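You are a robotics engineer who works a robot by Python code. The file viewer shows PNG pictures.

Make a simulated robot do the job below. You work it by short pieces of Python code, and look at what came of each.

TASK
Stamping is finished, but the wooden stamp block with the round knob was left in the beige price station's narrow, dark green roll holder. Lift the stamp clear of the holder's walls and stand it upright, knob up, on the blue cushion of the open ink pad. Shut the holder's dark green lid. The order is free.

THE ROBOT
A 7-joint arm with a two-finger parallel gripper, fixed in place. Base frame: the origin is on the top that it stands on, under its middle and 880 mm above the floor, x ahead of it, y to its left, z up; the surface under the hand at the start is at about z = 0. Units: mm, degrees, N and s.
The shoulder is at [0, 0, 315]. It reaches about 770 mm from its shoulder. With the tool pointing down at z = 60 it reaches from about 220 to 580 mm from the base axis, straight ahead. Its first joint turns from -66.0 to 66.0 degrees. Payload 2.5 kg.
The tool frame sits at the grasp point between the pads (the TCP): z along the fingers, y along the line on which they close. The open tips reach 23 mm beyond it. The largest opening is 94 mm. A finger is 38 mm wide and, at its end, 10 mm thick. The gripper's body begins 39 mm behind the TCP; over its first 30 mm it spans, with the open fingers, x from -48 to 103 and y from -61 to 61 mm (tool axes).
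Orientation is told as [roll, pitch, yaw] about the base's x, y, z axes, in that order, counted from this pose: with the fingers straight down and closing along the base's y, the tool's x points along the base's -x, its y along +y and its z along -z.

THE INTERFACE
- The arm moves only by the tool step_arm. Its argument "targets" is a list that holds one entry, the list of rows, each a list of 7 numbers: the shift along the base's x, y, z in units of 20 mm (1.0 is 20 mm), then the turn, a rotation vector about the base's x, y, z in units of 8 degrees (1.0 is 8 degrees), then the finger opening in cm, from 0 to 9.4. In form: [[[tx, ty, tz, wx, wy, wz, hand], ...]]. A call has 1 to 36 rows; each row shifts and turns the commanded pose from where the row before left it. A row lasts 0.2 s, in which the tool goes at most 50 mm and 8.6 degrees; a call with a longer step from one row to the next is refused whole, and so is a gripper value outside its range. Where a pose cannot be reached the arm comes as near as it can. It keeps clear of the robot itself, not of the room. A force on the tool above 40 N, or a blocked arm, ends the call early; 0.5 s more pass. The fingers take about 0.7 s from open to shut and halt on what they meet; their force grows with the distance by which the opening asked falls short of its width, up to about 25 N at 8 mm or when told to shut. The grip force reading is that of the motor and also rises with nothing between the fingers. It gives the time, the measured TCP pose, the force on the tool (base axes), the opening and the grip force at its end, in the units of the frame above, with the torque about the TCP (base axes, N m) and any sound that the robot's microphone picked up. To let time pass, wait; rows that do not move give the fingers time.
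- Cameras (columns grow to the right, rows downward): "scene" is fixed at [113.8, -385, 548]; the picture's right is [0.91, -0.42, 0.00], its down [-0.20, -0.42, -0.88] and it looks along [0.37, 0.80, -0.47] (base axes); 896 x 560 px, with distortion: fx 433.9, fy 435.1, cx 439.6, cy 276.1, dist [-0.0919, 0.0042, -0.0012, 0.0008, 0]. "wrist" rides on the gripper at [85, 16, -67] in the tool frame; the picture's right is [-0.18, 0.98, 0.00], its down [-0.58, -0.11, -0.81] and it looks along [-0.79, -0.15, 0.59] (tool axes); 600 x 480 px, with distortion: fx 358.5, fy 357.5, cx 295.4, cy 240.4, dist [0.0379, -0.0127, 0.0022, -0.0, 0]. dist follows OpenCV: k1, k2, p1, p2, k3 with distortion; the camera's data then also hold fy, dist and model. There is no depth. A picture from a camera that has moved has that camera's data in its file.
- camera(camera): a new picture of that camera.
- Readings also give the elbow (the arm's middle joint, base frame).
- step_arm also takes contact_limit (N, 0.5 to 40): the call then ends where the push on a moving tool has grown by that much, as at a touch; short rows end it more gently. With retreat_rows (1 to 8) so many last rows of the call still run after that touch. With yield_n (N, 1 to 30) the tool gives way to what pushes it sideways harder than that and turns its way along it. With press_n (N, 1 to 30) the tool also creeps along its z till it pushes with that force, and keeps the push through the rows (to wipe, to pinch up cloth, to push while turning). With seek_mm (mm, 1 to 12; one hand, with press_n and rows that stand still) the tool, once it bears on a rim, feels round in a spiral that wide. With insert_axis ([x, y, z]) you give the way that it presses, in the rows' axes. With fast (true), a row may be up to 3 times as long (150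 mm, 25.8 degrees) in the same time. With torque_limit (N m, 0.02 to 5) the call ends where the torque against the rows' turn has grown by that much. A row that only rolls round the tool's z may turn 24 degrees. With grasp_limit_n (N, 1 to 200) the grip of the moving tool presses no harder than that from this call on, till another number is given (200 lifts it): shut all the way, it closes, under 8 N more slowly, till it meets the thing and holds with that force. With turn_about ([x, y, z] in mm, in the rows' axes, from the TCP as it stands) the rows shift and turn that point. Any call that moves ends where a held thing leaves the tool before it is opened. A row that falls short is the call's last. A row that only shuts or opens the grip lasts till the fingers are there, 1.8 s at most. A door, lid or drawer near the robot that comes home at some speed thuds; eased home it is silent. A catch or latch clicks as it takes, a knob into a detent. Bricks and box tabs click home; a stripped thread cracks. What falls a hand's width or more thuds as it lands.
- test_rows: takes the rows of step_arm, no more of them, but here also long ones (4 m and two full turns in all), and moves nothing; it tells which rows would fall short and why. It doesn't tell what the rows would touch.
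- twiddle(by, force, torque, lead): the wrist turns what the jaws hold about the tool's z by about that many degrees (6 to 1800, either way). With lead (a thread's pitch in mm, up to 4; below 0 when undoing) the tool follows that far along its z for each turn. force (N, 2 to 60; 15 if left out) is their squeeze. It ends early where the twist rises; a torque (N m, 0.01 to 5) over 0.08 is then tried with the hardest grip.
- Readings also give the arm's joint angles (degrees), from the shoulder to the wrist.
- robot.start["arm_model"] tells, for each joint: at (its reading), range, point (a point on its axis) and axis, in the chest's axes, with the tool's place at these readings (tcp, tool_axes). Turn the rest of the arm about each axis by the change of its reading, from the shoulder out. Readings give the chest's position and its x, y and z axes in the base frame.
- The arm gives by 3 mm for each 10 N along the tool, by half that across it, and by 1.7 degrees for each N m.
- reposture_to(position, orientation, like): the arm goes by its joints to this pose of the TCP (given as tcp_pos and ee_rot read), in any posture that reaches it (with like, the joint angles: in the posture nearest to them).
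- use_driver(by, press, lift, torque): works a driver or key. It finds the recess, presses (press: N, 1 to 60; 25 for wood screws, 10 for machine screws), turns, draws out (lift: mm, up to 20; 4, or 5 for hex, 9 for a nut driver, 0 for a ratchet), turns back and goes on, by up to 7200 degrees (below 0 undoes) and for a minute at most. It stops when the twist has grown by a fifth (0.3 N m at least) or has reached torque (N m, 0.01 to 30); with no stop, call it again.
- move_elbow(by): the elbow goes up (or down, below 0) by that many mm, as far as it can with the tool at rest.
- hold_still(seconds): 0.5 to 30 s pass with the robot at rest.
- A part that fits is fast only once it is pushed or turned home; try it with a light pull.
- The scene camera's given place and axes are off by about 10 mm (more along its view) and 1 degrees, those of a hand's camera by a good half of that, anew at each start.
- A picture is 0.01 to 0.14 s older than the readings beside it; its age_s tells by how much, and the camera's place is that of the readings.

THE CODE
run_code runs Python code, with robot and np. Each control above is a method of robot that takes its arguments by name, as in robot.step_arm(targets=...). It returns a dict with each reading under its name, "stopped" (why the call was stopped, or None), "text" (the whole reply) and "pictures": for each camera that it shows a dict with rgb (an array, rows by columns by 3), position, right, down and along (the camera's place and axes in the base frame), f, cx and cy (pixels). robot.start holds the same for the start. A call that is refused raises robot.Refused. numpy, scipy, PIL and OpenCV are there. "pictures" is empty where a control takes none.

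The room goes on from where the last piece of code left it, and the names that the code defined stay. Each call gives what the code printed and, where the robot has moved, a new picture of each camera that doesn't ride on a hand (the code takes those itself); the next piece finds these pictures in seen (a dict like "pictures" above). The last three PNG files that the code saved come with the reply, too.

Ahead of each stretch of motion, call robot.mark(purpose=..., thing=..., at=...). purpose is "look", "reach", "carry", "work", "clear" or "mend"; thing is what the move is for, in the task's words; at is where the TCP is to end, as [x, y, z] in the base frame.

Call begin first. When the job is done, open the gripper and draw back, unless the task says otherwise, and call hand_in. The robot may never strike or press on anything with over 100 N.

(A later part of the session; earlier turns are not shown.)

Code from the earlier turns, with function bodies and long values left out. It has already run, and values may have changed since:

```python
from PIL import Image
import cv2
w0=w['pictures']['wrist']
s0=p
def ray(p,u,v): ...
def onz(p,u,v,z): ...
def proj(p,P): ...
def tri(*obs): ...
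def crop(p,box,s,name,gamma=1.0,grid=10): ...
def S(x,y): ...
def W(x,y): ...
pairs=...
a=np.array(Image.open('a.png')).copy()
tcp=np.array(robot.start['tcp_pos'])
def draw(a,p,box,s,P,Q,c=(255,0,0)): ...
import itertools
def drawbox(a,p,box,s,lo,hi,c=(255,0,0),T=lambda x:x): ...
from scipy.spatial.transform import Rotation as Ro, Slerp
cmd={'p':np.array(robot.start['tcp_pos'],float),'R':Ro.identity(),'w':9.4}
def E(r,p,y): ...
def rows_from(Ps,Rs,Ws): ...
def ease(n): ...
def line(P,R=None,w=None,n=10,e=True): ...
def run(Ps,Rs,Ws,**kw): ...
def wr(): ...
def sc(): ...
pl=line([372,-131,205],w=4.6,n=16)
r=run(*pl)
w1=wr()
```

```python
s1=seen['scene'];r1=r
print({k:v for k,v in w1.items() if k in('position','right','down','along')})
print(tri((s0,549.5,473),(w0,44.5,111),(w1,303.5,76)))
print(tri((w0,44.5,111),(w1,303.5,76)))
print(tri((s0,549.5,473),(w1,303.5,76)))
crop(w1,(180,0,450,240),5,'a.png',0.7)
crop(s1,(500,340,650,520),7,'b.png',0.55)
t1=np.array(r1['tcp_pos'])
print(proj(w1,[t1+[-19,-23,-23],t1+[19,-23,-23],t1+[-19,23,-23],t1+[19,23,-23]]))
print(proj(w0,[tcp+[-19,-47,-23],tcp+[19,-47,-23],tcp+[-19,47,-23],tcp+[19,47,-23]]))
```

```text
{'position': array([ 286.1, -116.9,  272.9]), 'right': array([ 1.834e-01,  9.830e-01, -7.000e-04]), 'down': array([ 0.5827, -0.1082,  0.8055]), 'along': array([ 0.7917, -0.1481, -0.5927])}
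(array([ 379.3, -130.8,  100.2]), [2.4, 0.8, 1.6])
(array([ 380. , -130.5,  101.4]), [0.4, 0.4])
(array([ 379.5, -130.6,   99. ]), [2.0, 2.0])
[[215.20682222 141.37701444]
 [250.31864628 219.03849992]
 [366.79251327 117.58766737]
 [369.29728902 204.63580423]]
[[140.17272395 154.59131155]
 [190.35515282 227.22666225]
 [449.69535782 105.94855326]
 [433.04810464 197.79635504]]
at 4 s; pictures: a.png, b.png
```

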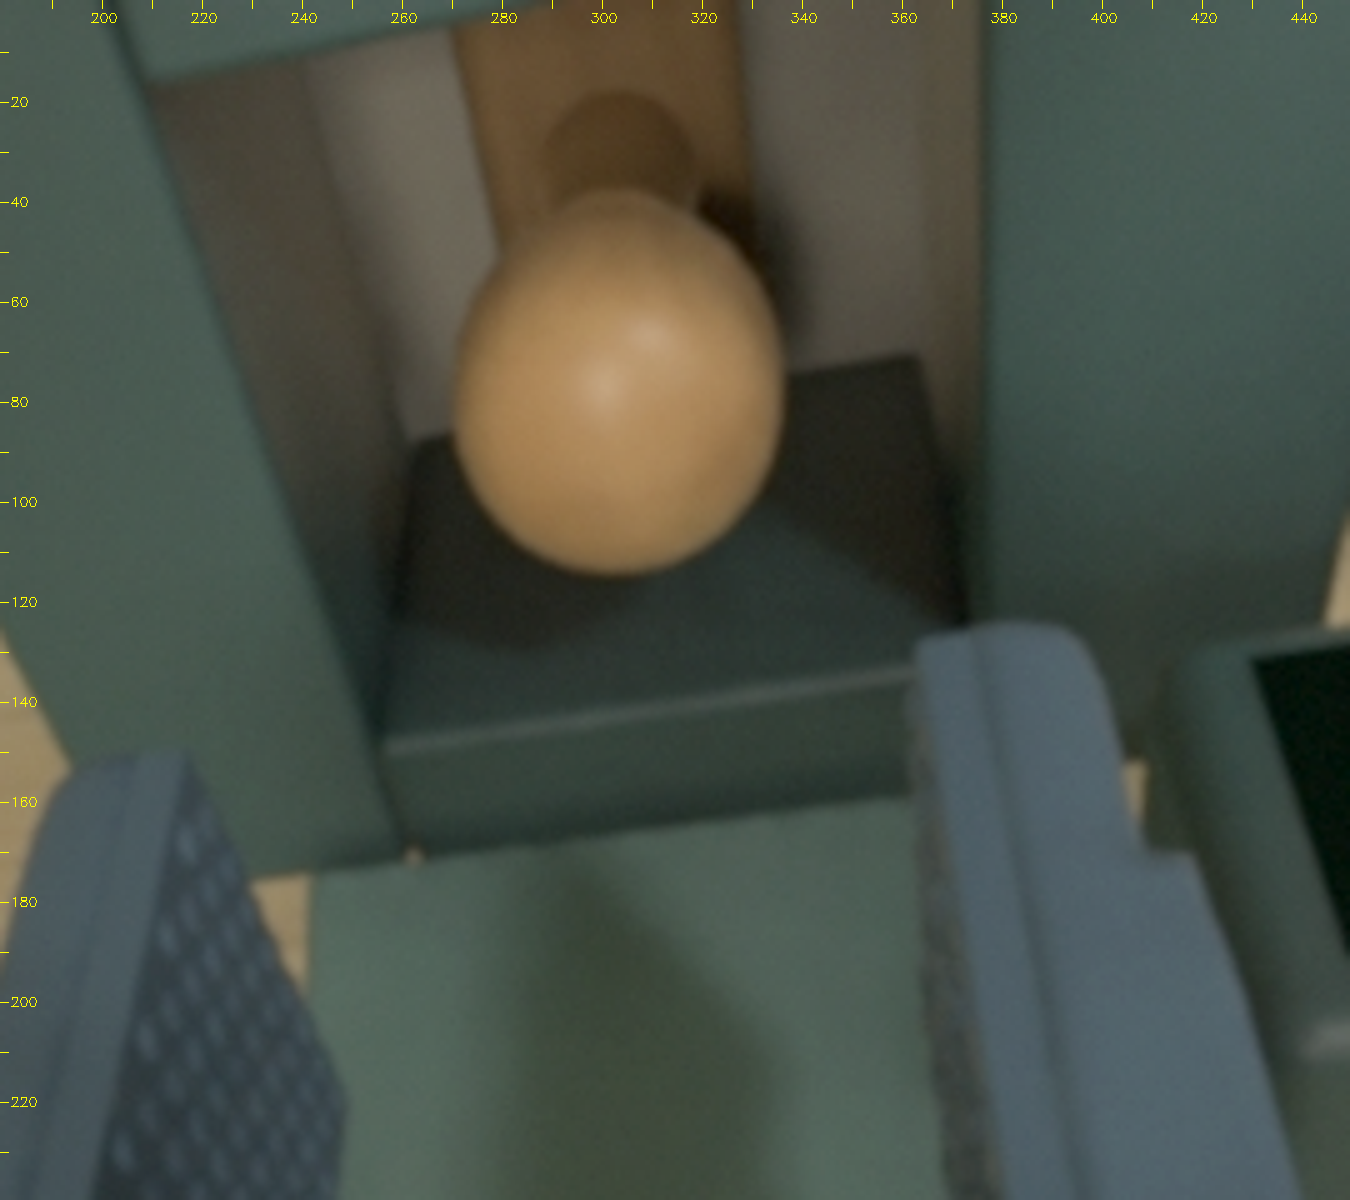

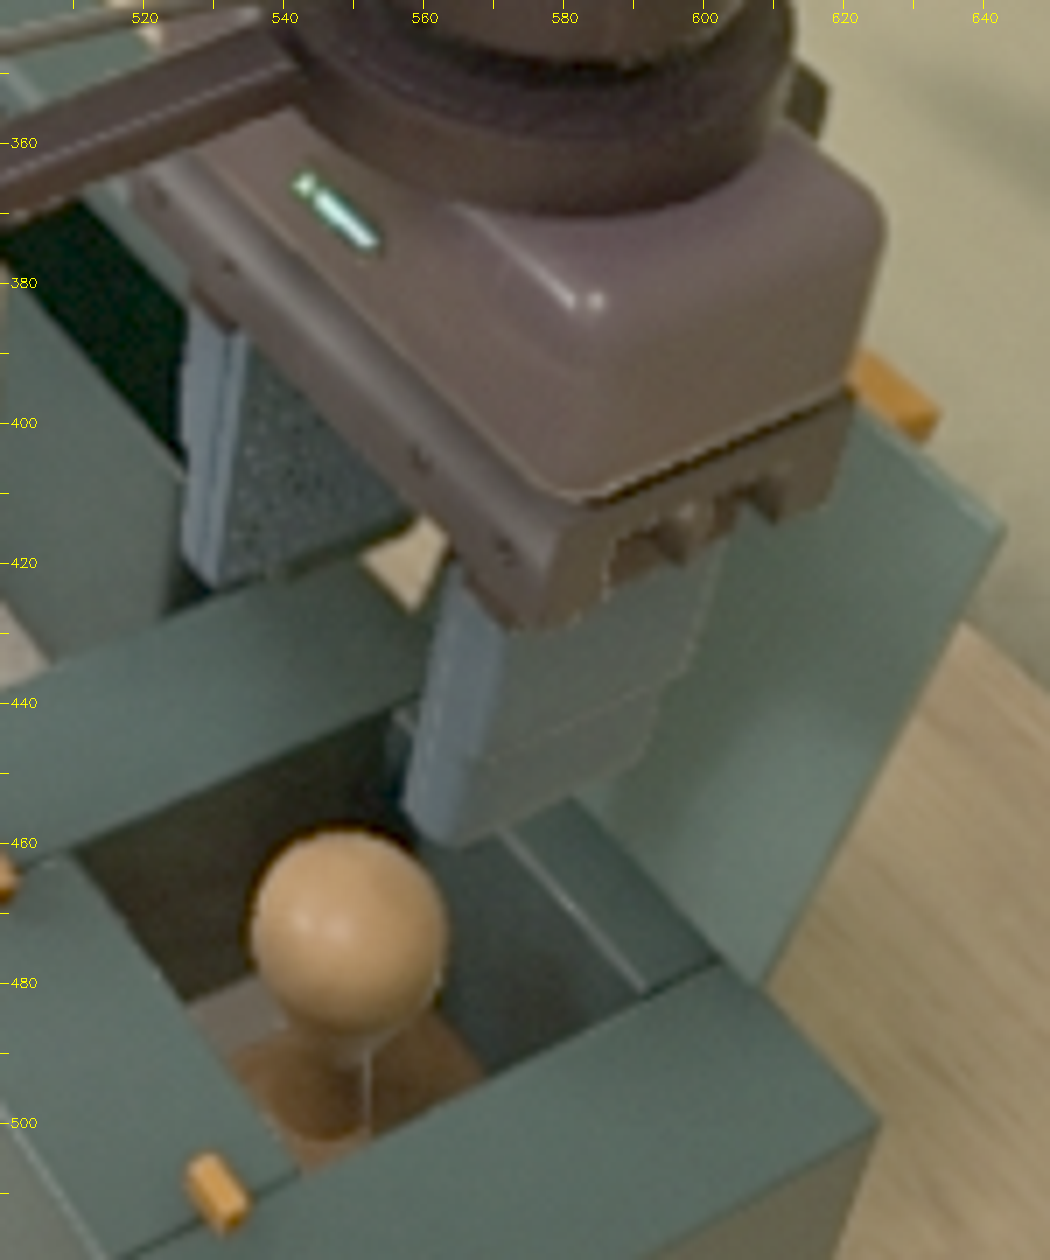

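```python
from scipy.optimize import least_squares
def adj(p,x):
    q=dict(p);M=np.array([p['right'],p['down'],p['along']]).T
    q['position']=np.array(p['position'])+M@x[:3]
    M2=M@Ro.from_rotvec(x[3:6],degrees=True).as_matrix()
    q['right'],q['down'],q['along']=M2.T
    return q
def W1(x,y): return (w1,180+x/5-.5,y/5-.5)
def S1(x,y): return (s0,500+x/7-.5,340+y/7-.5)
pts={k:list(v) for k,v in pairs.items()}
pts['well back -y'].append(W1(380,745))
pts['well front -y']=[S(528,945),W1(148,88)]
pts['seam back -y'].append(W1(405,850))
pts['well back +y bottom']=[W1(918,355)]; del pts['well back +y bottom']
pts['knob']=[(s0,549.3,472.7),(w0,44.7,110.8),(w1,303.5,77.5)]
pts['screen top -y']=[S(503,283),W(425,912),(w1,449.3,190)]
pts['screen bot -y']=[S(490,405),W(495,800),W1(1250,660)]
pts['plug']=[(s0,526,254),(w0,396,231)]
pts['scale corner']=[(s0,461.5,357),(w0,296.5,78)]
pts['orange']=[S(262,688),W(211,424)]
pts['post front +y']=[S(254,430),W(1035,492),(w1,565,9.5)]
names=list(pts)
X0=np.array([tri(*pts[k])[0] for k in names])
# finger obs: (cam,u,v), tcp, sx, y
fo=[(W1(185,752),t1,-1,-23),(W1(348,1090),t1,1,-23),(W1(916,637),t1,-1,23),
((w0,149,160),tcp,-1,-47),((w0,194,227),tcp,1,-47),((w0,445.5,116),tcp,-1,47),((w0,431,196),tcp,1,47),
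(S1(217,588),t1,-1,23),(S1(403,795),t1,-1,-23),((s0,330.5,161.3),tcp,-1,47),((s0,348,178),tcp,-1,-55),((s0,377,174.5),tcp,1,-55)]
def cam(p,x): return adj(p,x[:6]) if p['f']>400 else adj(p,x[6:12])
def res(x):
    out=[x[:3]/7,x[3:6]/.7,x[6:9]/4,x[9:12]/.4,[(x[12]-18)/2,(x[13]-23)/1]]
    X=x[14:].reshape(-1,3)
    for k,P in zip(names,X):
        for p,u,v in pts[k]: out.append((proj(cam(p,x),P)[0]-[u,v])/(0.5 if k=='knob' else 1.0))
    for (p,u,v),t,sx,y in fo: out.append((proj(cam(p,x),t+[sx*x[12],y,-x[13]])[0]-[u,v])/1.5)
    return np.concatenate(out)
sol=least_squares(res,np.r_[np.zeros(12),18,23,X0.ravel()],loss='soft_l1')
cx=sol.x
print(cx[:14].round(2),np.abs(sol.fun).max(),sol.fun[-24:].round(1))
for k,P in zip(names,cx[14:].reshape(-1,3)): print(k,P.round(1))
K=cx[14:].reshape(-1,3)[names.index('knob')]
c1=cam(w1,cx)
a=ray(c1,270.5,78)[1];b=ray(c1,336.5,76)[1]
print('dia',2*np.linalg.norm(K-c1['position'])*np.sin(np.arccos(a@b)/2))
for z in (55,60,65):
    print(z,[onz(c1,*W1(*q)[1:],z).round(1) for q in [(452,30),(498,245),(738,0),(757,240),(620,90),(543,165),(696,160)]])
    print([onz(cam(s0,cx),*S(*q)[1:],z).round(1) for q in [(642,805),(470,850),(690,862),(545,920)]])
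print([onz(c1,*W1(*q)[1:],40).round(1) for q in [(918,355),(413,442)]])
for x,y in [(432,215),(632,255),(455,482),(232,437)]:
    print(onz(cam(s0,cx),280+x/8-.5,300+y/8-.5,12).round(1))
```

```text
[-0.07 -2.46 10.46  0.08  0.43  0.4   0.96 -1.11 -4.48 -0.44 -0.41 -0.16
 17.75 23.05] 2.0612277719152794 [ 2.1 -0.8  1.4  0.1  0.8 -0.1 -0.5  0.6 -0.8 -1.1 -1.8  0.1 -1.1  0.9
 -0.9 -0.5 -1.3 -0.2  0.  -0.3  0.3 -0.4 -0.8 -0.3]
top front +y corner [306.1 -60.4 110.1]
seam front +y [304.6 -95.1 110.7]
bottom front +y [305.6 -61.1  47.7]
well front +y [340.7 -96.3 112.5]
well back -y [ 409.5 -163.9  112.9]
well front -y [ 341.1 -164.   111.6]
seam back -y [ 424.3 -164.9  114.1]
top back -y [ 427.7 -199.6  111.3]
lid top +y [448.  -85.3 210.8]
lid top -y [ 446.7 -175.5  211.6]
power [316.8 -15.3  49. ]
disp top front -y [391.8 -82.1 185.8]
disp top back -y [421.4 -83.1 186.2]
knob [ 375.1 -130.1  109.5]
screen top -y [389.2 -77.6 179.6]
screen bot -y [390.  -77.5 144.3]
plug [630.5 290.1 162.5]
scale corner [421.2 173.8  50.7]
orange [325.3 -96.8 116. ]
post front +y [396.4  12.6  51.5]
dia 31.56759239310378
55 [array([ 362.2, -146.2,   55. ]), array([ 385.3, -146.4,   55. ]), array([ 365.1, -115.3,   55. ]), array([ 390.4, -115.9,   55. ]), array([ 371.4, -129.2,   55. ]), array([ 377.5, -139.3,   55. ]), array([ 380.2, -121.9,   55. ])]
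[array([ 411.5, -120.2,   55. ]), array([ 371.8, -112.5,   55. ]), array([ 411.6, -136.1,   55. ]), array([ 375.9, -133.2,   55. ])]
60 [array([ 360.4, -145.5,   60. ]), array([ 382.9, -145.7,   60. ]), array([ 363.2, -115.3,   60. ]), array([ 387.9, -115.9,   60. ]), array([ 369.4, -128.9,   60. ]), array([ 375.3, -138.7,   60. ]), array([ 378. , -121.7,   60. ])]
[array([ 408.5, -122.8,   60. ]), array([ 369.2, -115.2,   60. ]), array([ 408.6, -138.5,   60. ]), array([ 373.3, -135.7,   60. ])]
65 [array([ 358.5, -144.8,   65. ]), array([ 380.6, -145. ,   65. ]), array([ 361.3, -115.3,   65. ]), array([ 385.5, -115.9,   65. ]), array([ 367.3, -128.6,   65. ]), array([ 373.1, -138.2,   65. ]), array([ 375.7, -121.6,   65. ])]
[array([ 405.5, -125.4,   65. ]), array([ 366.6, -117.8,   65. ]), array([ 405.6, -141. ,   65. ]), array([ 370.7, -138.2,   65. ])]
[array([416.8, -96.4,  40. ]), array([ 416.3, -166.3,   40. ])]
[241.  428.6  12. ]
[285.5 387.1  12. ]
[219.3 312.3  12. ]
[172.6 353.   12. ]
at 4 s; pictures: none, as the robot has not moved
```

```python
def onax(p,u,v,ax,val):
    o,d=ray(p,u,v); return o+d*(val-o[ax])/d[ax]
for c in (w1,c1):
    print('rail',[(onz(c,*uv,t1[2]+39)-t1).round(1) for uv in [(66,322),(530,290)]])
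    print('rail top',[(onax(c,*uv,0,t1[0]-27)-t1).round(1) for uv in [(26,418),(576,403)]])
    print('housing',[(onax(c,*uv,0,t1[0]-26)-t1).round(1) for uv in [(11,478),(597,478)]])
    print('display',[onax(c,*uv,0,x).round(1) for uv,x in [((414,135),392),((436,207),392),((408,155),420)]])
    print('finger',[(onax(c,*uv,0,t1[0]-18)-t1).round(1) for uv in [(362.5,127),(400,135),(407,170),(419,172),(444,256),(180,195),(168,203)]])
cs=cam(s0,cx)
print([(onz(cs,*S1(*q)[1:],t1[2]+58)-t1).round(1) for q in [(570,505),(856,390),(140,160)]])
```

```text
rail [array([-29.2, -39.7,  39. ]), array([-26.7,  41.7,  39. ])]
rail top [array([-27. , -41.9,  54.8]), array([-27. ,  41. ,  55.7])]
housing [array([-26. , -41.1,  62.9]), array([-26. ,  40.2,  63.8])]
display [array([392. , -84.7, 143.9]), array([392. , -84.8, 185.4]), array([420., -82., 125.])]
finger [array([-18. ,  21.5, -20.4]), array([-18. ,  30.9, -14.4]), array([-18. ,  30.3,  -0.6]), array([-18. ,  33. ,   0.6]), array([-18. ,  33. ,  25.7]), array([-18. , -30.9,  -2.7]), array([-18. , -33.9,  -0.2])]
rail [array([-28.2, -43.5,  39. ]), array([-26.5,  44.8,  39. ])]
rail top [array([-27. , -44.6,  56.5]), array([-27. ,  44.2,  56.9])]
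housing [array([-26. , -43.7,  65.3]), array([-26. ,  43.4,  65.5])]
display [array([392. , -83.5, 142.4]), array([392. , -83.2, 184.9]), array([420. , -81.3, 124.1])]
finger [array([-18. ,  22.6, -22.7]), array([-18. ,  32.5, -16.5]), array([-18. ,  32.1,  -2.2]), array([-18. ,  34.9,  -0.9]), array([-18. ,  35.1,  25.4]), array([-18. , -32.6,  -4.1]), array([-18. , -35.7,  -1.4])]
[array([-21.4, -46.8,  58. ]), array([ 26.9, -48.1,  58. ]), array([-31.3,  34.7,  58. ])]
at 4 s; pictures: none, as the robot has not moved
```

```python
Rg=E(0,-15,0)
r2=run(*line([370,-130.5,150],Rg,4.1,n=6))
w2=wr();s2=sc()
crop(w2,(0,0,600,480),2,'a.png',0.6,20)
crop(s2,(480,360,630,540),7,'b.png',0.55)
print(proj(w2,[379.5,-130.6,100.5]),proj(cam(w2,cx),K))
```

```text
time_s: 5.2
tcp_pos: [369.6, -130.0, 150.4]
ee_rot: [-0.3, -15.0, 0.0]
ft_force: [0.4, -0.7, -0.5]
moment: [0.01, -0.03, -0.01]
width: 43.0
grip_force: 0.0
joint angles: [16.5, 30.4, -5.9, 119.4, 27.1, 18.0, -46.3]
elbow: [168.0, -54.7, 559.2]
joints allow a turn about the tool's z of: [250.0, -200.0]
chest position: [0.1, 0.2, 315.0]
chest axes: [[1.0, 0.0, 0.0], [0.0, 1.0, 0.0], [0.0, 0.0, 1.0]]
[[296.45759102 123.2349477 ]] [[296.90171128 138.87684174]]
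at 5 s; pictures: scene, a.png, b.png
```

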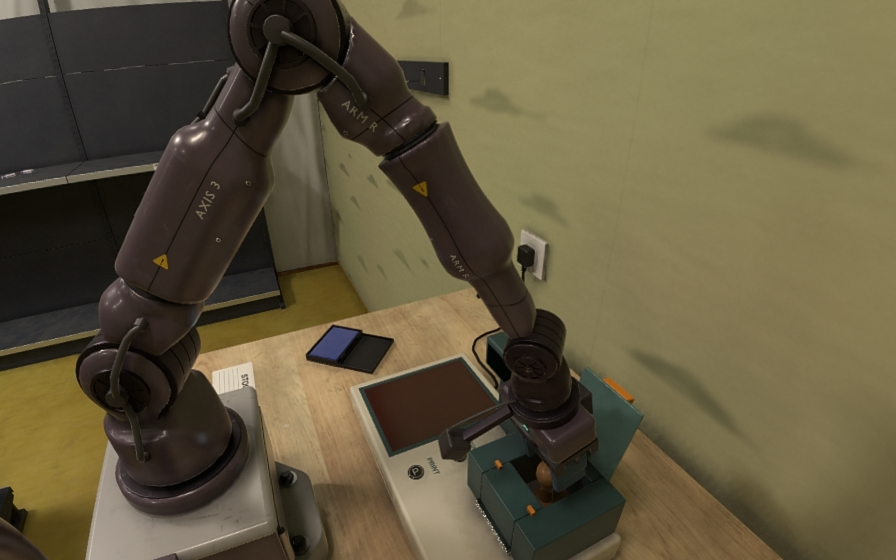

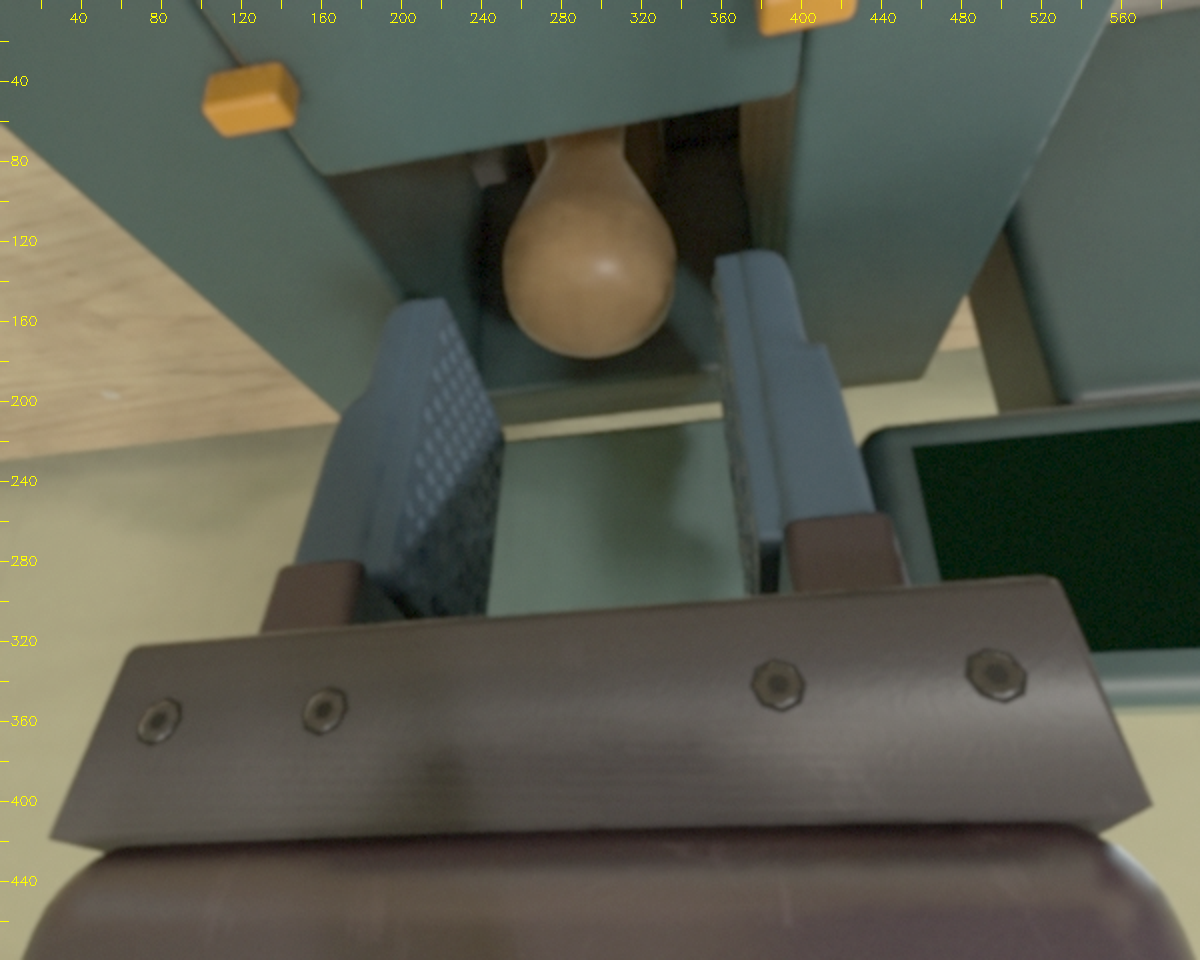

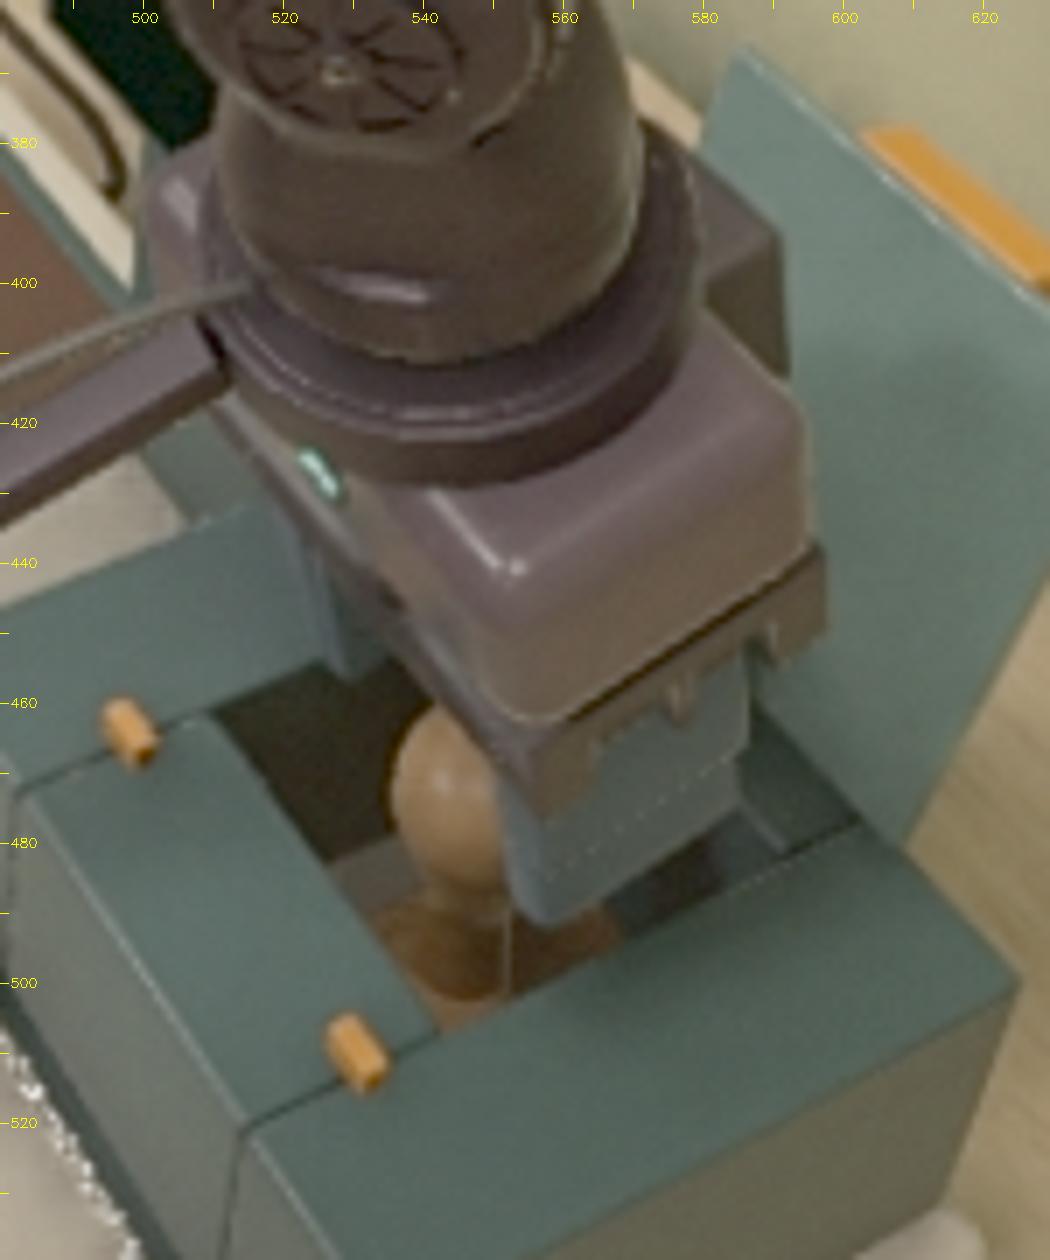

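```python
t2=np.array(r2['tcp_pos']);R2=E(*r2['ee_rot'])
# knob centre from silhouette points
def sphere_dir(p,uvs):
    D=np.array([ray(p,*q)[1] for q in uvs]);n=np.linalg.lstsq(D,np.ones(len(D)),rcond=None)[0]
    c=1/np.linalg.norm(n);return proj(p,p['position']+n*100)[0],np.degrees(np.arccos(c))
k2=sphere_dir(w2,[(251,136),(337.5,130),(295,178),(264,166),(326,164)])
k1=sphere_dir(w1,[W1(*q)[1:] for q in [(454,400),(785,380),(612,577),(615,190),(500,525),(735,520)]])
print(k1,k2)
pts['knob']=[(s0,549.3,472.7),(w0,44.9,110.9),(w1,*k1[0]),(w2,*k2[0])]
pts['well front -y'].append((w2,161,87.5))
pts['well front +y'].append((w2,399,45))
pts['screen bot -y'].append((w2,455.5,223))
pts['orange2']=[S(457,962),(w2,125,49)]
pts['top back +y']=[S(578,420),(w2,461,188.5)]
names=list(pts)
X0=np.array([tri(*pts[k])[0] for k in names])
I=Ro.identity()
def S2(x,y): return (s0,480+x/7-.5,360+y/7-.5)
fo2=[(o,t,I,sx,y) for o,t,sx,y in fo]+[((w2,221,148.5),t2,R2,-1,-21.5),((w2,357.5,128),t2,R2,-1,21.5),((w2,252.5,216),t2,R2,1,-21.5),(S2(347,680),t2,R2,-1,21.5),(S2(545,925),t2,R2,-1,-29.5),(S2(738,805),t2,R2,1,-29.5)]
def res(x):
    out=[x[:3]/7,x[3:6]/.7,x[6:9]/4,x[9:12]/.4,[(x[12]-18.5)/1,(x[13]-23)/1]]
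    X=x[14:].reshape(-1,3)
    for k,P in zip(names,X):
        for p,u,v in pts[k]: out.append((proj(cam(p,x),P)[0]-[u,v])/(1.5 if p is w2 else 0.8))
    for (p,u,v),t,R,sx,y in fo2: out.append((proj(cam(p,x),t+R.apply([sx*x[12],y,-x[13]]))[0]-[u,v])/1.5)
    return np.concatenate(out)
sol=least_squares(res,np.r_[np.zeros(12),18,23,X0.ravel()],loss='soft_l1')
cx=sol.x
print(cx[:14].round(2),np.abs(sol.fun).max(),sol.fun[-36:].round(1))
PT=dict(zip(names,cx[14:].reshape(-1,3)))
for k,P in PT.items(): print(k,P.round(1))
K=PT['knob']
for w_,k in ((w1,k1),(w2,k2)): print(2*np.linalg.norm(K-cam(w_,cx)['position'])*np.sin(np.radians(k[1])))
```

```text
(array([303.07377655,  77.95948533]), np.float64(4.928660664299436)) (array([294.19561801, 134.63022099]), np.float64(6.604784167879666))
[ 1.82 -2.26 11.9  -0.08  0.2   0.42  1.27 -1.59 -2.98 -0.09 -0.33 -0.44
 17.72 24.83] 3.0456835414901966 [ 1.3 -1.7  0.5 -0.3  0.2 -0.6 -1.5 -0.5 -1.8 -1.6 -2.3 -0.3 -1.6  1.
 -0.8 -0.4 -1.3 -0.   0.2 -0.5  0.4 -0.5 -0.7 -0.5  1.2  2.3 -0.1  3.
  0.5  3.  -0.2  0.2 -1.3 -0.8 -2.5 -0.9]
top front +y corner [305.7 -60.4 108.5]
seam front +y [304.3 -95.2 109.1]
bottom front +y [304.9 -61.3  46.1]
well front +y [340.4 -96.4 110.4]
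well back -y [ 409.5 -163.5  111. ]
well front -y [ 341.2 -164.1  109.9]
seam back -y [ 424.3 -164.5  112.2]
top back -y [ 427.8 -199.   109.3]
lid top +y [448.3 -84.5 208.4]
lid top -y [ 447.3 -174.7  209.3]
power [315.9 -15.4  47.3]
disp top front -y [391.8 -81.6 183.8]
disp top back -y [421.5 -82.4 184. ]
knob [ 375.5 -130.3  106.7]
screen top -y [389.4 -77.2 177.6]
screen bot -y [390.  -77.2 142. ]
plug [629.3 291.5 158.1]
scale corner [419.6 174.1  48. ]
orange [325.1 -96.7 114.4]
post front +y [395.4  12.8  49.2]
orange2 [ 323.9 -163.3  114.6]
top back +y [429.7 -60.6 108.2]
32.85306740137544
31.98661427538256
at 5 s; pictures: none, as the robot has not moved
```

```python
robot.mark(purpose='reach',thing='wooden stamp block',at=[373.2,-130.5,116.5])
Ps,Rs,Ws=line([373.2,-130.7,116.3],Rg,3.9,n=7,e=False)
Ws=[3.9]*7
r3=run(Ps,Rs,Ws,contact_limit=6)
w3=wr();s3=sc()
crop(w3,(0,0,600,480),2,'a.png',0.6,20)
crop(s3,(480,380,630,560),7,'b.png',0.55)
```

```text
time_s: 7.0
tcp_pos: [369.8, -130.5, 129.8]
ee_rot: [-0.2, -15.1, 0.1]
ft_force: [-1.6, -0.7, 0.5]
moment: [0.04, -0.09, 0.08]
width: 38.8
grip_force: 0.1
joint angles: [19.3, 33.8, -2.8, 119.1, 28.4, 14.6, -48.4]
elbow: [176.4, -62.7, 549.3]
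joints allow a turn about the tool's z of: [250.0, -200.0]
chest position: [0.1, 0.2, 315.0]
chest axes: [[1.0, 0.0, 0.0], [0.0, 1.0, 0.0], [0.0, 0.0, 1.0]]
stopped in row 6: the force on the tool changed by as much as was asked; the commanded pose now lies on the row's line, as far along as the tool got
at 7 s; pictures: scene, a.png, b.png
```

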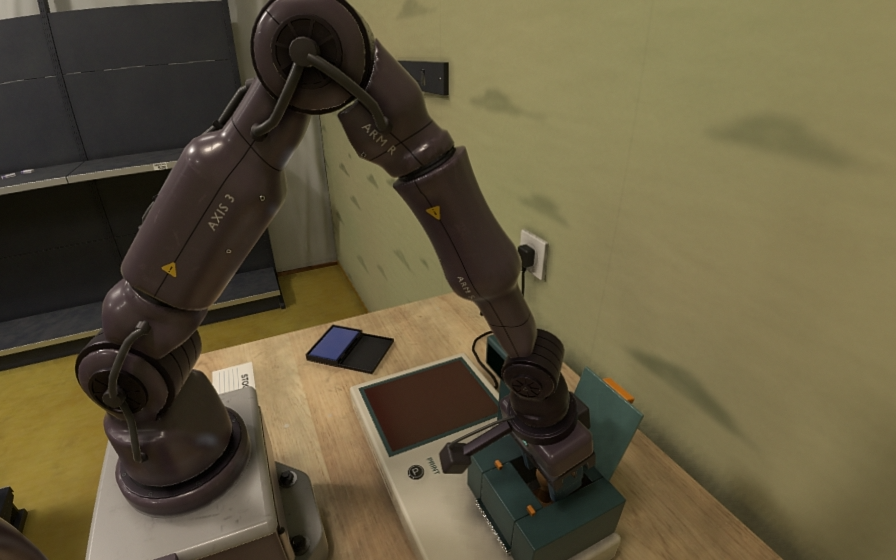

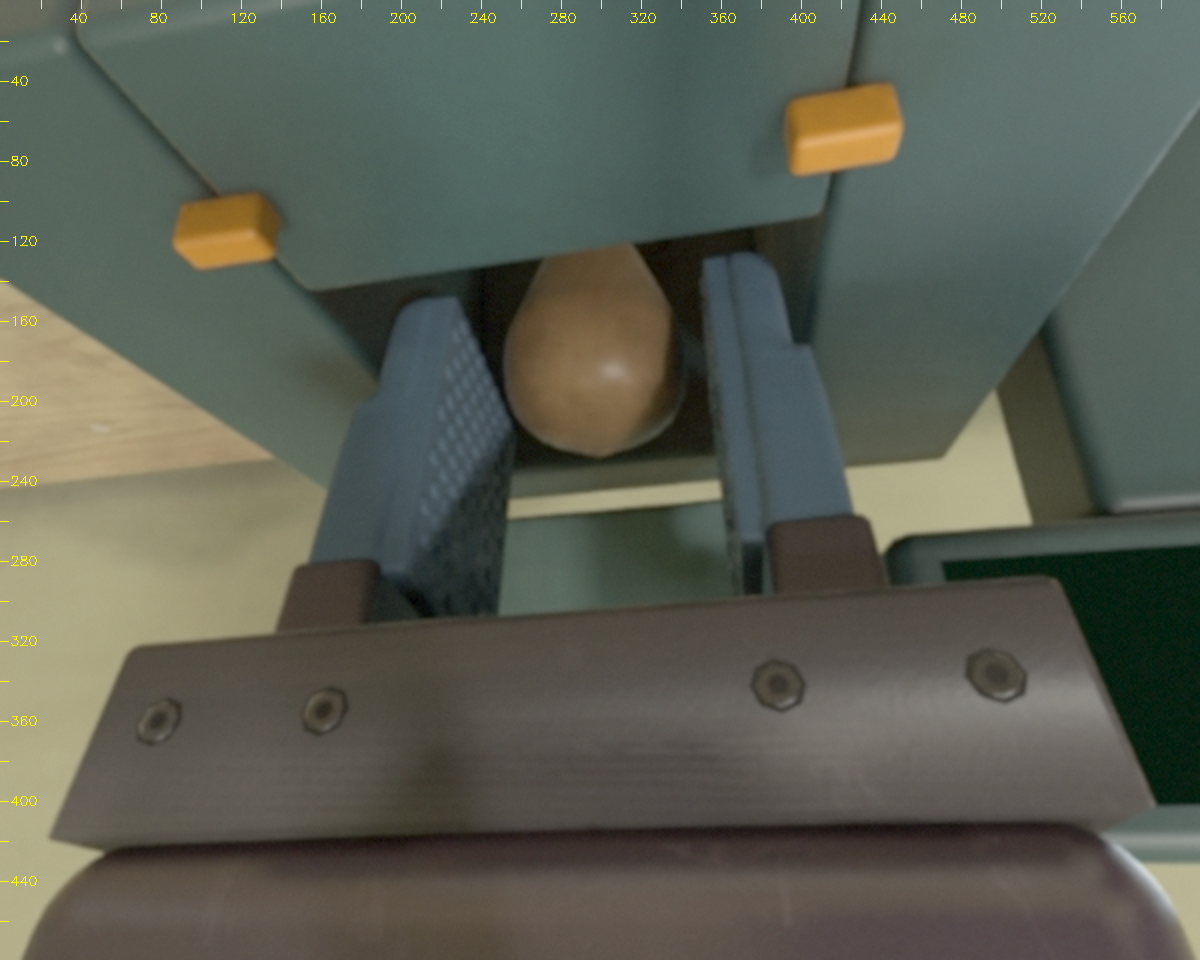

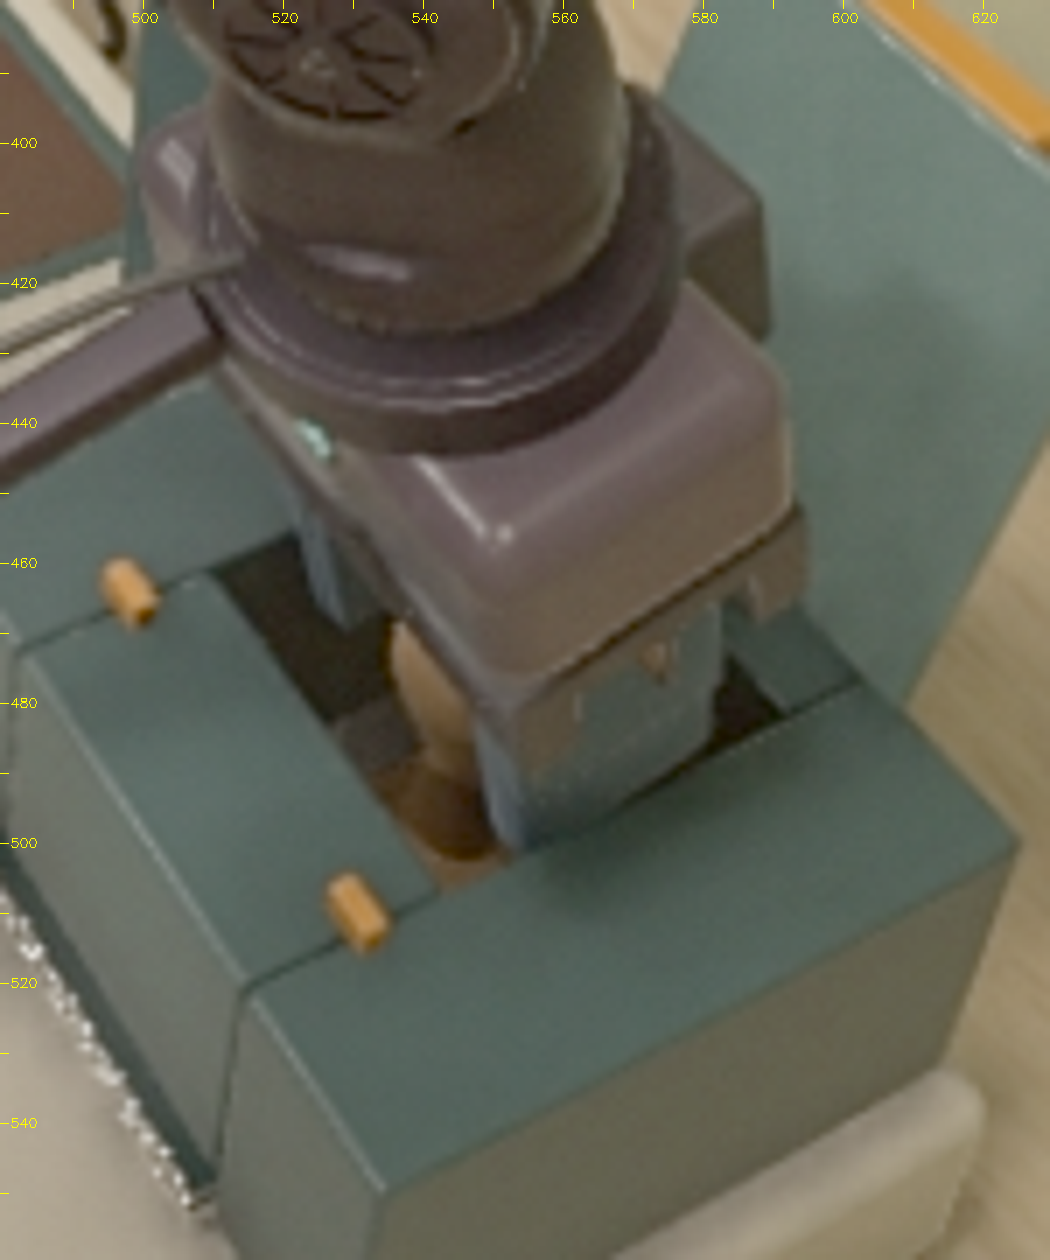

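```python
k3=sphere_dir(w3,[(251.5,182),(343,178),(298,228),(264,214),(330,213)])
print(k3,proj(cam(w3,cx),K))
cmd['p']=np.array([371.9,-130.62,130.0]);cmd['R']=Rg
Rg=E(0,-22,0)
robot.mark(purpose='reach',thing='wooden stamp block',at=[368.5,-130.5,115.5])
Ps=[np.array(q) for q in [(370,-130.6,128.5),(369,-130.6,126),(368.7,-130.6,122.5),(368.7,-130.6,118.5),(368.7,-130.6,115.5)]]
Rs=[E(0,a,0) for a in (-17.5,-20,-21.5,-22,-22)]
print(robot.test_rows(targets=[rows_from(Ps,Rs,[3.9]*5)])['text'])
r4=run(Ps,Rs,[3.9]*5,contact_limit=6)
w4=wr();s4=sc()
crop(w4,(0,0,600,480),2,'a.png',0.6,20)
crop(s4,(480,380,630,560),7,'b.png',0.55)
```

```text
(array([297.05140367, 182.59232684]), np.float64(7.1781385974034375)) [[296.51125797 177.8805281 ]]
every row is in reach
time_s: 8.4
tcp_pos: [368.6, -130.9, 124.0]
ee_rot: [0.1, -21.0, -0.2]
ft_force: [0.4, 0.2, 1.0]
moment: [0.01, 0.04, -0.03]
width: 38.8
grip_force: 0.2
joint angles: [32.4, 34.5, 10.6, 122.8, 32.0, 4.7, -56.0]
elbow: [165.0, -97.6, 548.6]
joints allow a turn about the tool's z of: [270.0, -220.0]
chest position: [0.1, 0.2, 315.0]
chest axes: [[1.0, 0.0, 0.0], [0.0, 1.0, 0.0], [0.0, 0.0, 1.0]]
stopped in row 4: the force on the tool changed by as much as was asked; the commanded pose now lies on the row's line, as far along as the tool got
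at 8 s; pictures: scene, a.png, b.png
```

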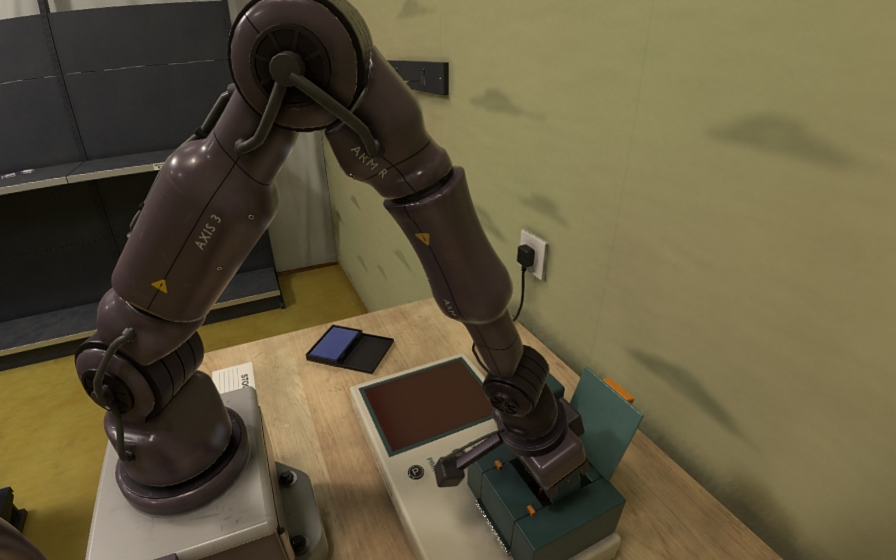

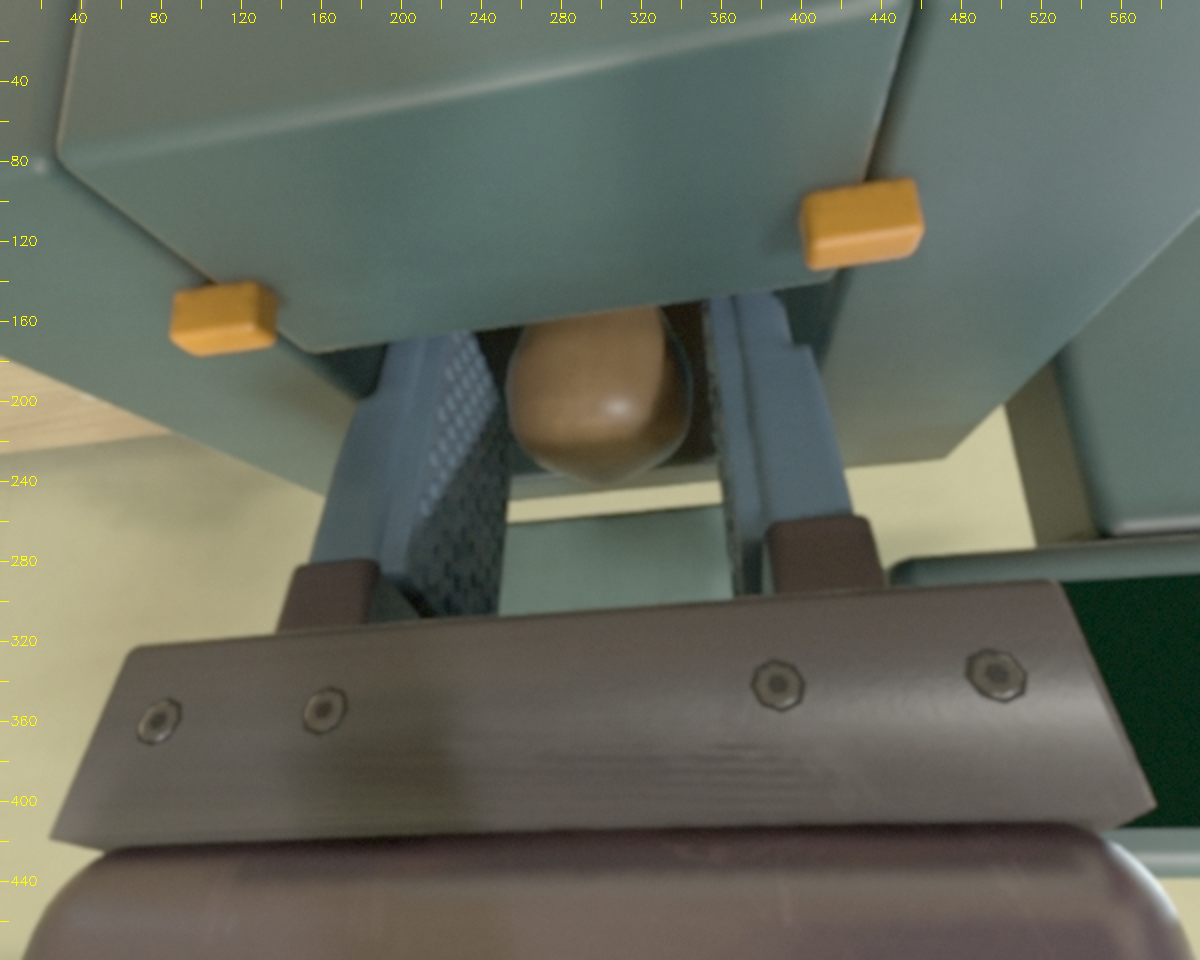

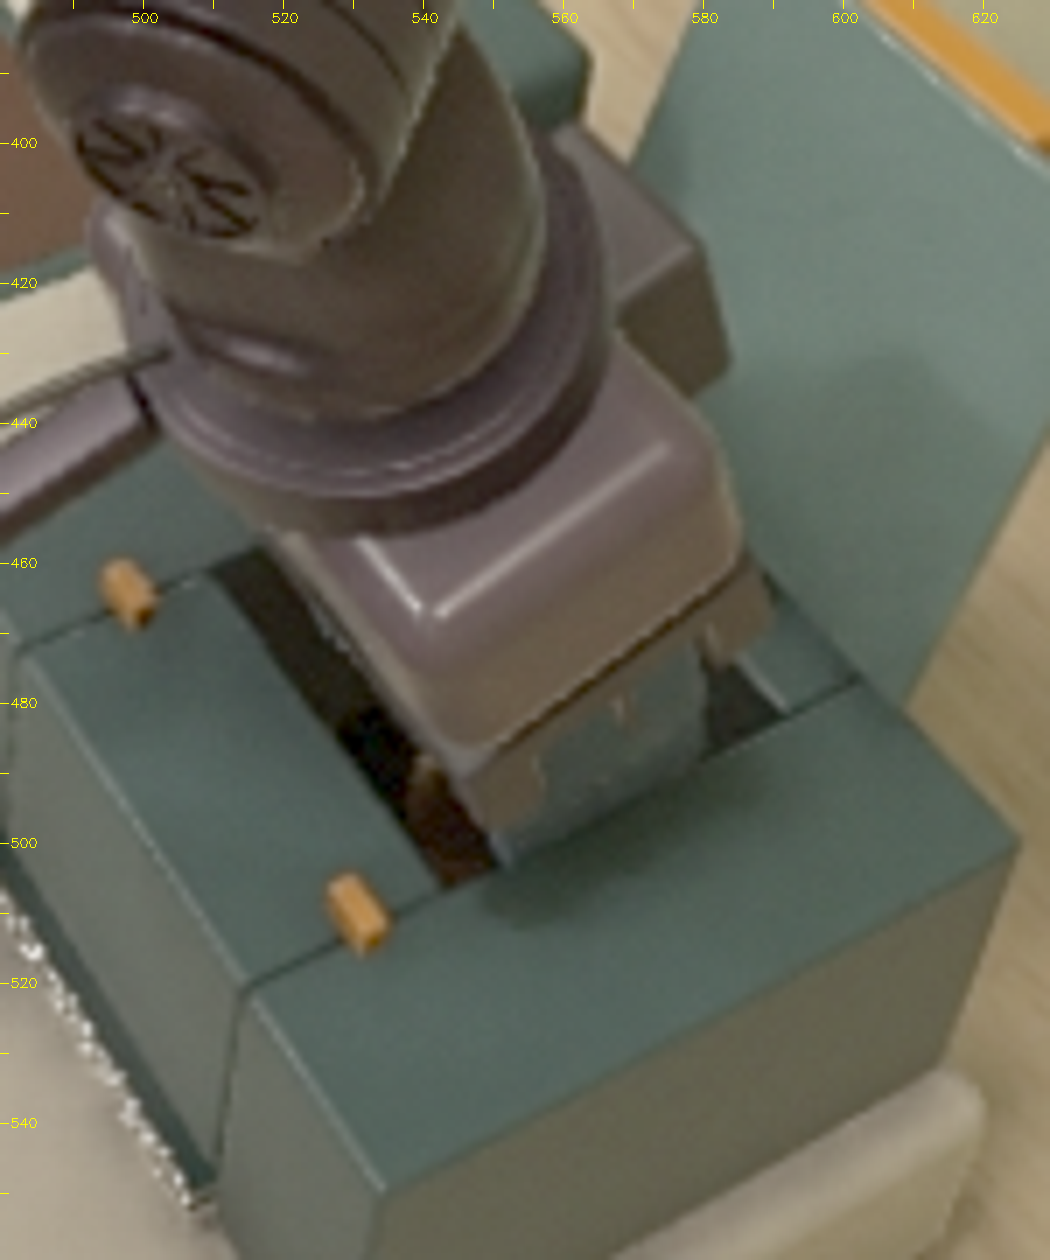

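```python
k4=sphere_dir(w4,[(253,196),(346,192),(263,224),(336,219),(340,170),(258,170)])
print(k4,proj(cam(w4,cx),K))
t3=np.array(r3['tcp_pos']);R3=E(*r3['ee_rot']);t4=np.array(r4['tcp_pos']);R4=E(*r4['ee_rot'])
for w_,t,R in ((w0,tcp,I),(w1,t1,E(*r1['ee_rot'])),(w2,t2,R2),(w3,t3,R3),(w4,t4,R4)):
    print(R.inv().apply(w_['position']-t).round(2),R.inv().apply(w_['along']).round(4))
pts['knob']=pts['knob'][:4]+[(w3,297.2,180),(w4,*k4[0])]
pts['well front -y']=pts['well front -y'][:3]+[(w3,153,145.5),(w4,154,176.5)]
pts['well front +y']=pts['well front +y'][:3]+[(w3,412,106.5),(w4,418,139)]
pts['orange']=pts['orange'][:2]+[(w3,422,64),(w4,430.5,111.5)]
pts['orange2']=pts['orange2'][:2]+[(w3,113,115),(w4,111.5,159.5)]
pts['top back +y']=pts['top back +y'][:2]+[(w3,472,228.5),(w4,473.5,228.5)]
pts['screen bot -y']=pts['screen bot -y'][:4]+[(w3,470.5,281)]
pts['seam front -y']=[S(360,1025),(w3,38,19),(w4,28.5,79.5)]
names=list(pts)
X0=np.array([tri(*pts[k])[0] for k in names])
def res(x):
    out=[x[:3]/7,x[3:6]/.7,x[6:9]/4,x[9:12]/.4,[(x[12]-18.5)/1,(x[13]-23)/.5]]
    X=x[14:].reshape(-1,3)
    for k,P in zip(names,X):
        for p,u,v in pts[k]: out.append((proj(cam(p,x),P)[0]-[u,v])/(0.8 if (p is s0 or p is w0) else 1.2 if p is w1 else 2))
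    for (p,u,v),t,R,sx,y in fo2: out.append((proj(cam(p,x),t+R.apply([sx*x[12],y,-x[13]]))[0]-[u,v])/2)
    return np.concatenate(out)
sol=least_squares(res,np.r_[cx[:14],X0.ravel()],loss='soft_l1')
cx=sol.x
print(cx[:14].round(2),np.abs(sol.fun).max())
PT=dict(zip(names,cx[14:].reshape(-1,3)))
for k,P in PT.items(): print(k,P.round(1),[tuple((proj(cam(p,cx),P)[0]-[u,v]).round(1).tolist()) for p,u,v in pts[k]])
K=PT['knob'];print('knob in hand',R4.inv().apply(K-t4))
crop(w4,(130,110,470,330),4,'a.png',0.5)
```

```text
(array([298.7266731, 193.2544071]), np.float64(7.339502398756878)) [[296.38024682 193.11944628]]
[-85.   15.7  67. ] [ 0.7927 -0.1493 -0.5911]
[-84.32  14.18  66.98] [ 0.7927 -0.1471 -0.5916]
[-85.51  14.45  66.16] [ 0.7918 -0.1465 -0.5929]
[-83.66  14.94  66.85] [ 0.7932 -0.1475 -0.5908]
[-84.84  15.66  66.81] [ 0.7925 -0.1475 -0.5919]
[ 0.73 -1.17 11.8   0.18  0.35  0.33  1.32 -0.99 -4.11 -0.43 -0.43 -0.17
 17.8  23.17] 2.7646028869607733
top front +y corner [306.4 -60.1 110.2] [(-0.1, 0.0), (0.0, 0.0)]
seam front +y [304.9 -94.9 110.8] [(0.2, -0.1), (-0.0, -0.1)]
bottom front +y [305.9 -60.8  47.9] [(0.3, -0.1), (-0.0, -0.2)]
well front +y [340.8 -96.1 113. ] [(-0.2, 0.1), (-0.2, 0.2), (1.4, 5.2), (0.8, -2.8), (-2.0, -0.2)]
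well back -y [ 409.4 -163.6  113.2] [(-0.4, 0.1), (0.2, 1.0), (-0.4, -0.2)]
well front -y [ 340.9 -163.5  112.7] [(0.3, -0.6), (-0.2, -0.4), (2.2, 4.7), (0.2, -2.2), (-2.7, -0.4)]
seam back -y [ 424.1 -164.6  114.5] [(-0.3, 0.1), (0.2, 0.8), (-0.3, -0.4)]
top back -y [ 427.6 -198.9  111.8] [(-0.0, 0.0), (0.0, 0.0)]
lid top +y [448.  -84.9 210.8] [(0.1, -0.2), (-0.0, -0.2)]
lid top -y [ 446.7 -175.   211.7] [(0.2, -0.3), (-0.0, -0.4)]
power [317.1 -15.   49.2] [(0.3, -0.1), (-0.0, -0.2)]
disp top front -y [391.9 -81.8 185.9] [(-0.6, 0.6), (0.1, 0.9)]
disp top back -y [421.4 -82.7 186.3] [(0.2, -0.2), (-0.0, -0.3)]
knob [ 375.8 -130.2  108.5] [(0.3, 1.1), (0.2, -0.2), (0.1, -0.6), (2.1, 2.6), (0.4, -0.8), (-1.1, 1.3)]
screen top -y [389.4 -77.3 179.6] [(0.9, 0.3), (-0.3, 0.4), (0.6, -0.4)]
screen bot -y [390.1 -77.3 144.7] [(0.3, 0.9), (-0.5, -0.2), (0.4, 0.5), (1.2, 2.7), (-0.2, -3.7)]
plug [629.5 290.1 163.1] [(-0.5, 1.0), (0.1, 0.7)]
scale corner [421.2 174.   51.1] [(0.5, -0.3), (-0.0, -0.3)]
orange [325.6 -96.4 116.1] [(0.2, -0.2), (0.1, -0.2), (1.5, -1.2), (-2.0, 1.0)]
post front +y [396.7  12.8  51.5] [(0.7, 0.0), (-0.0, 0.0), (0.2, -0.3)]
orange2 [ 324.4 -162.9  116.5] [(-0.4, 0.2), (3.6, 5.5), (-0.2, -2.2), (-1.7, 0.2)]
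top back +y [428.2 -61.  113. ] [(-1.0, -2.0), (0.6, 3.0), (-0.6, -1.8), (-3.0, -0.9)]
seam front -y [ 304.9 -163.5  112. ] [(0.3, 0.2), (0.8, -2.2), (-0.5, 2.0)]
knob in hand [  1.18581951   0.73597443 -17.08452612]
at 8 s; pictures: a.png
```

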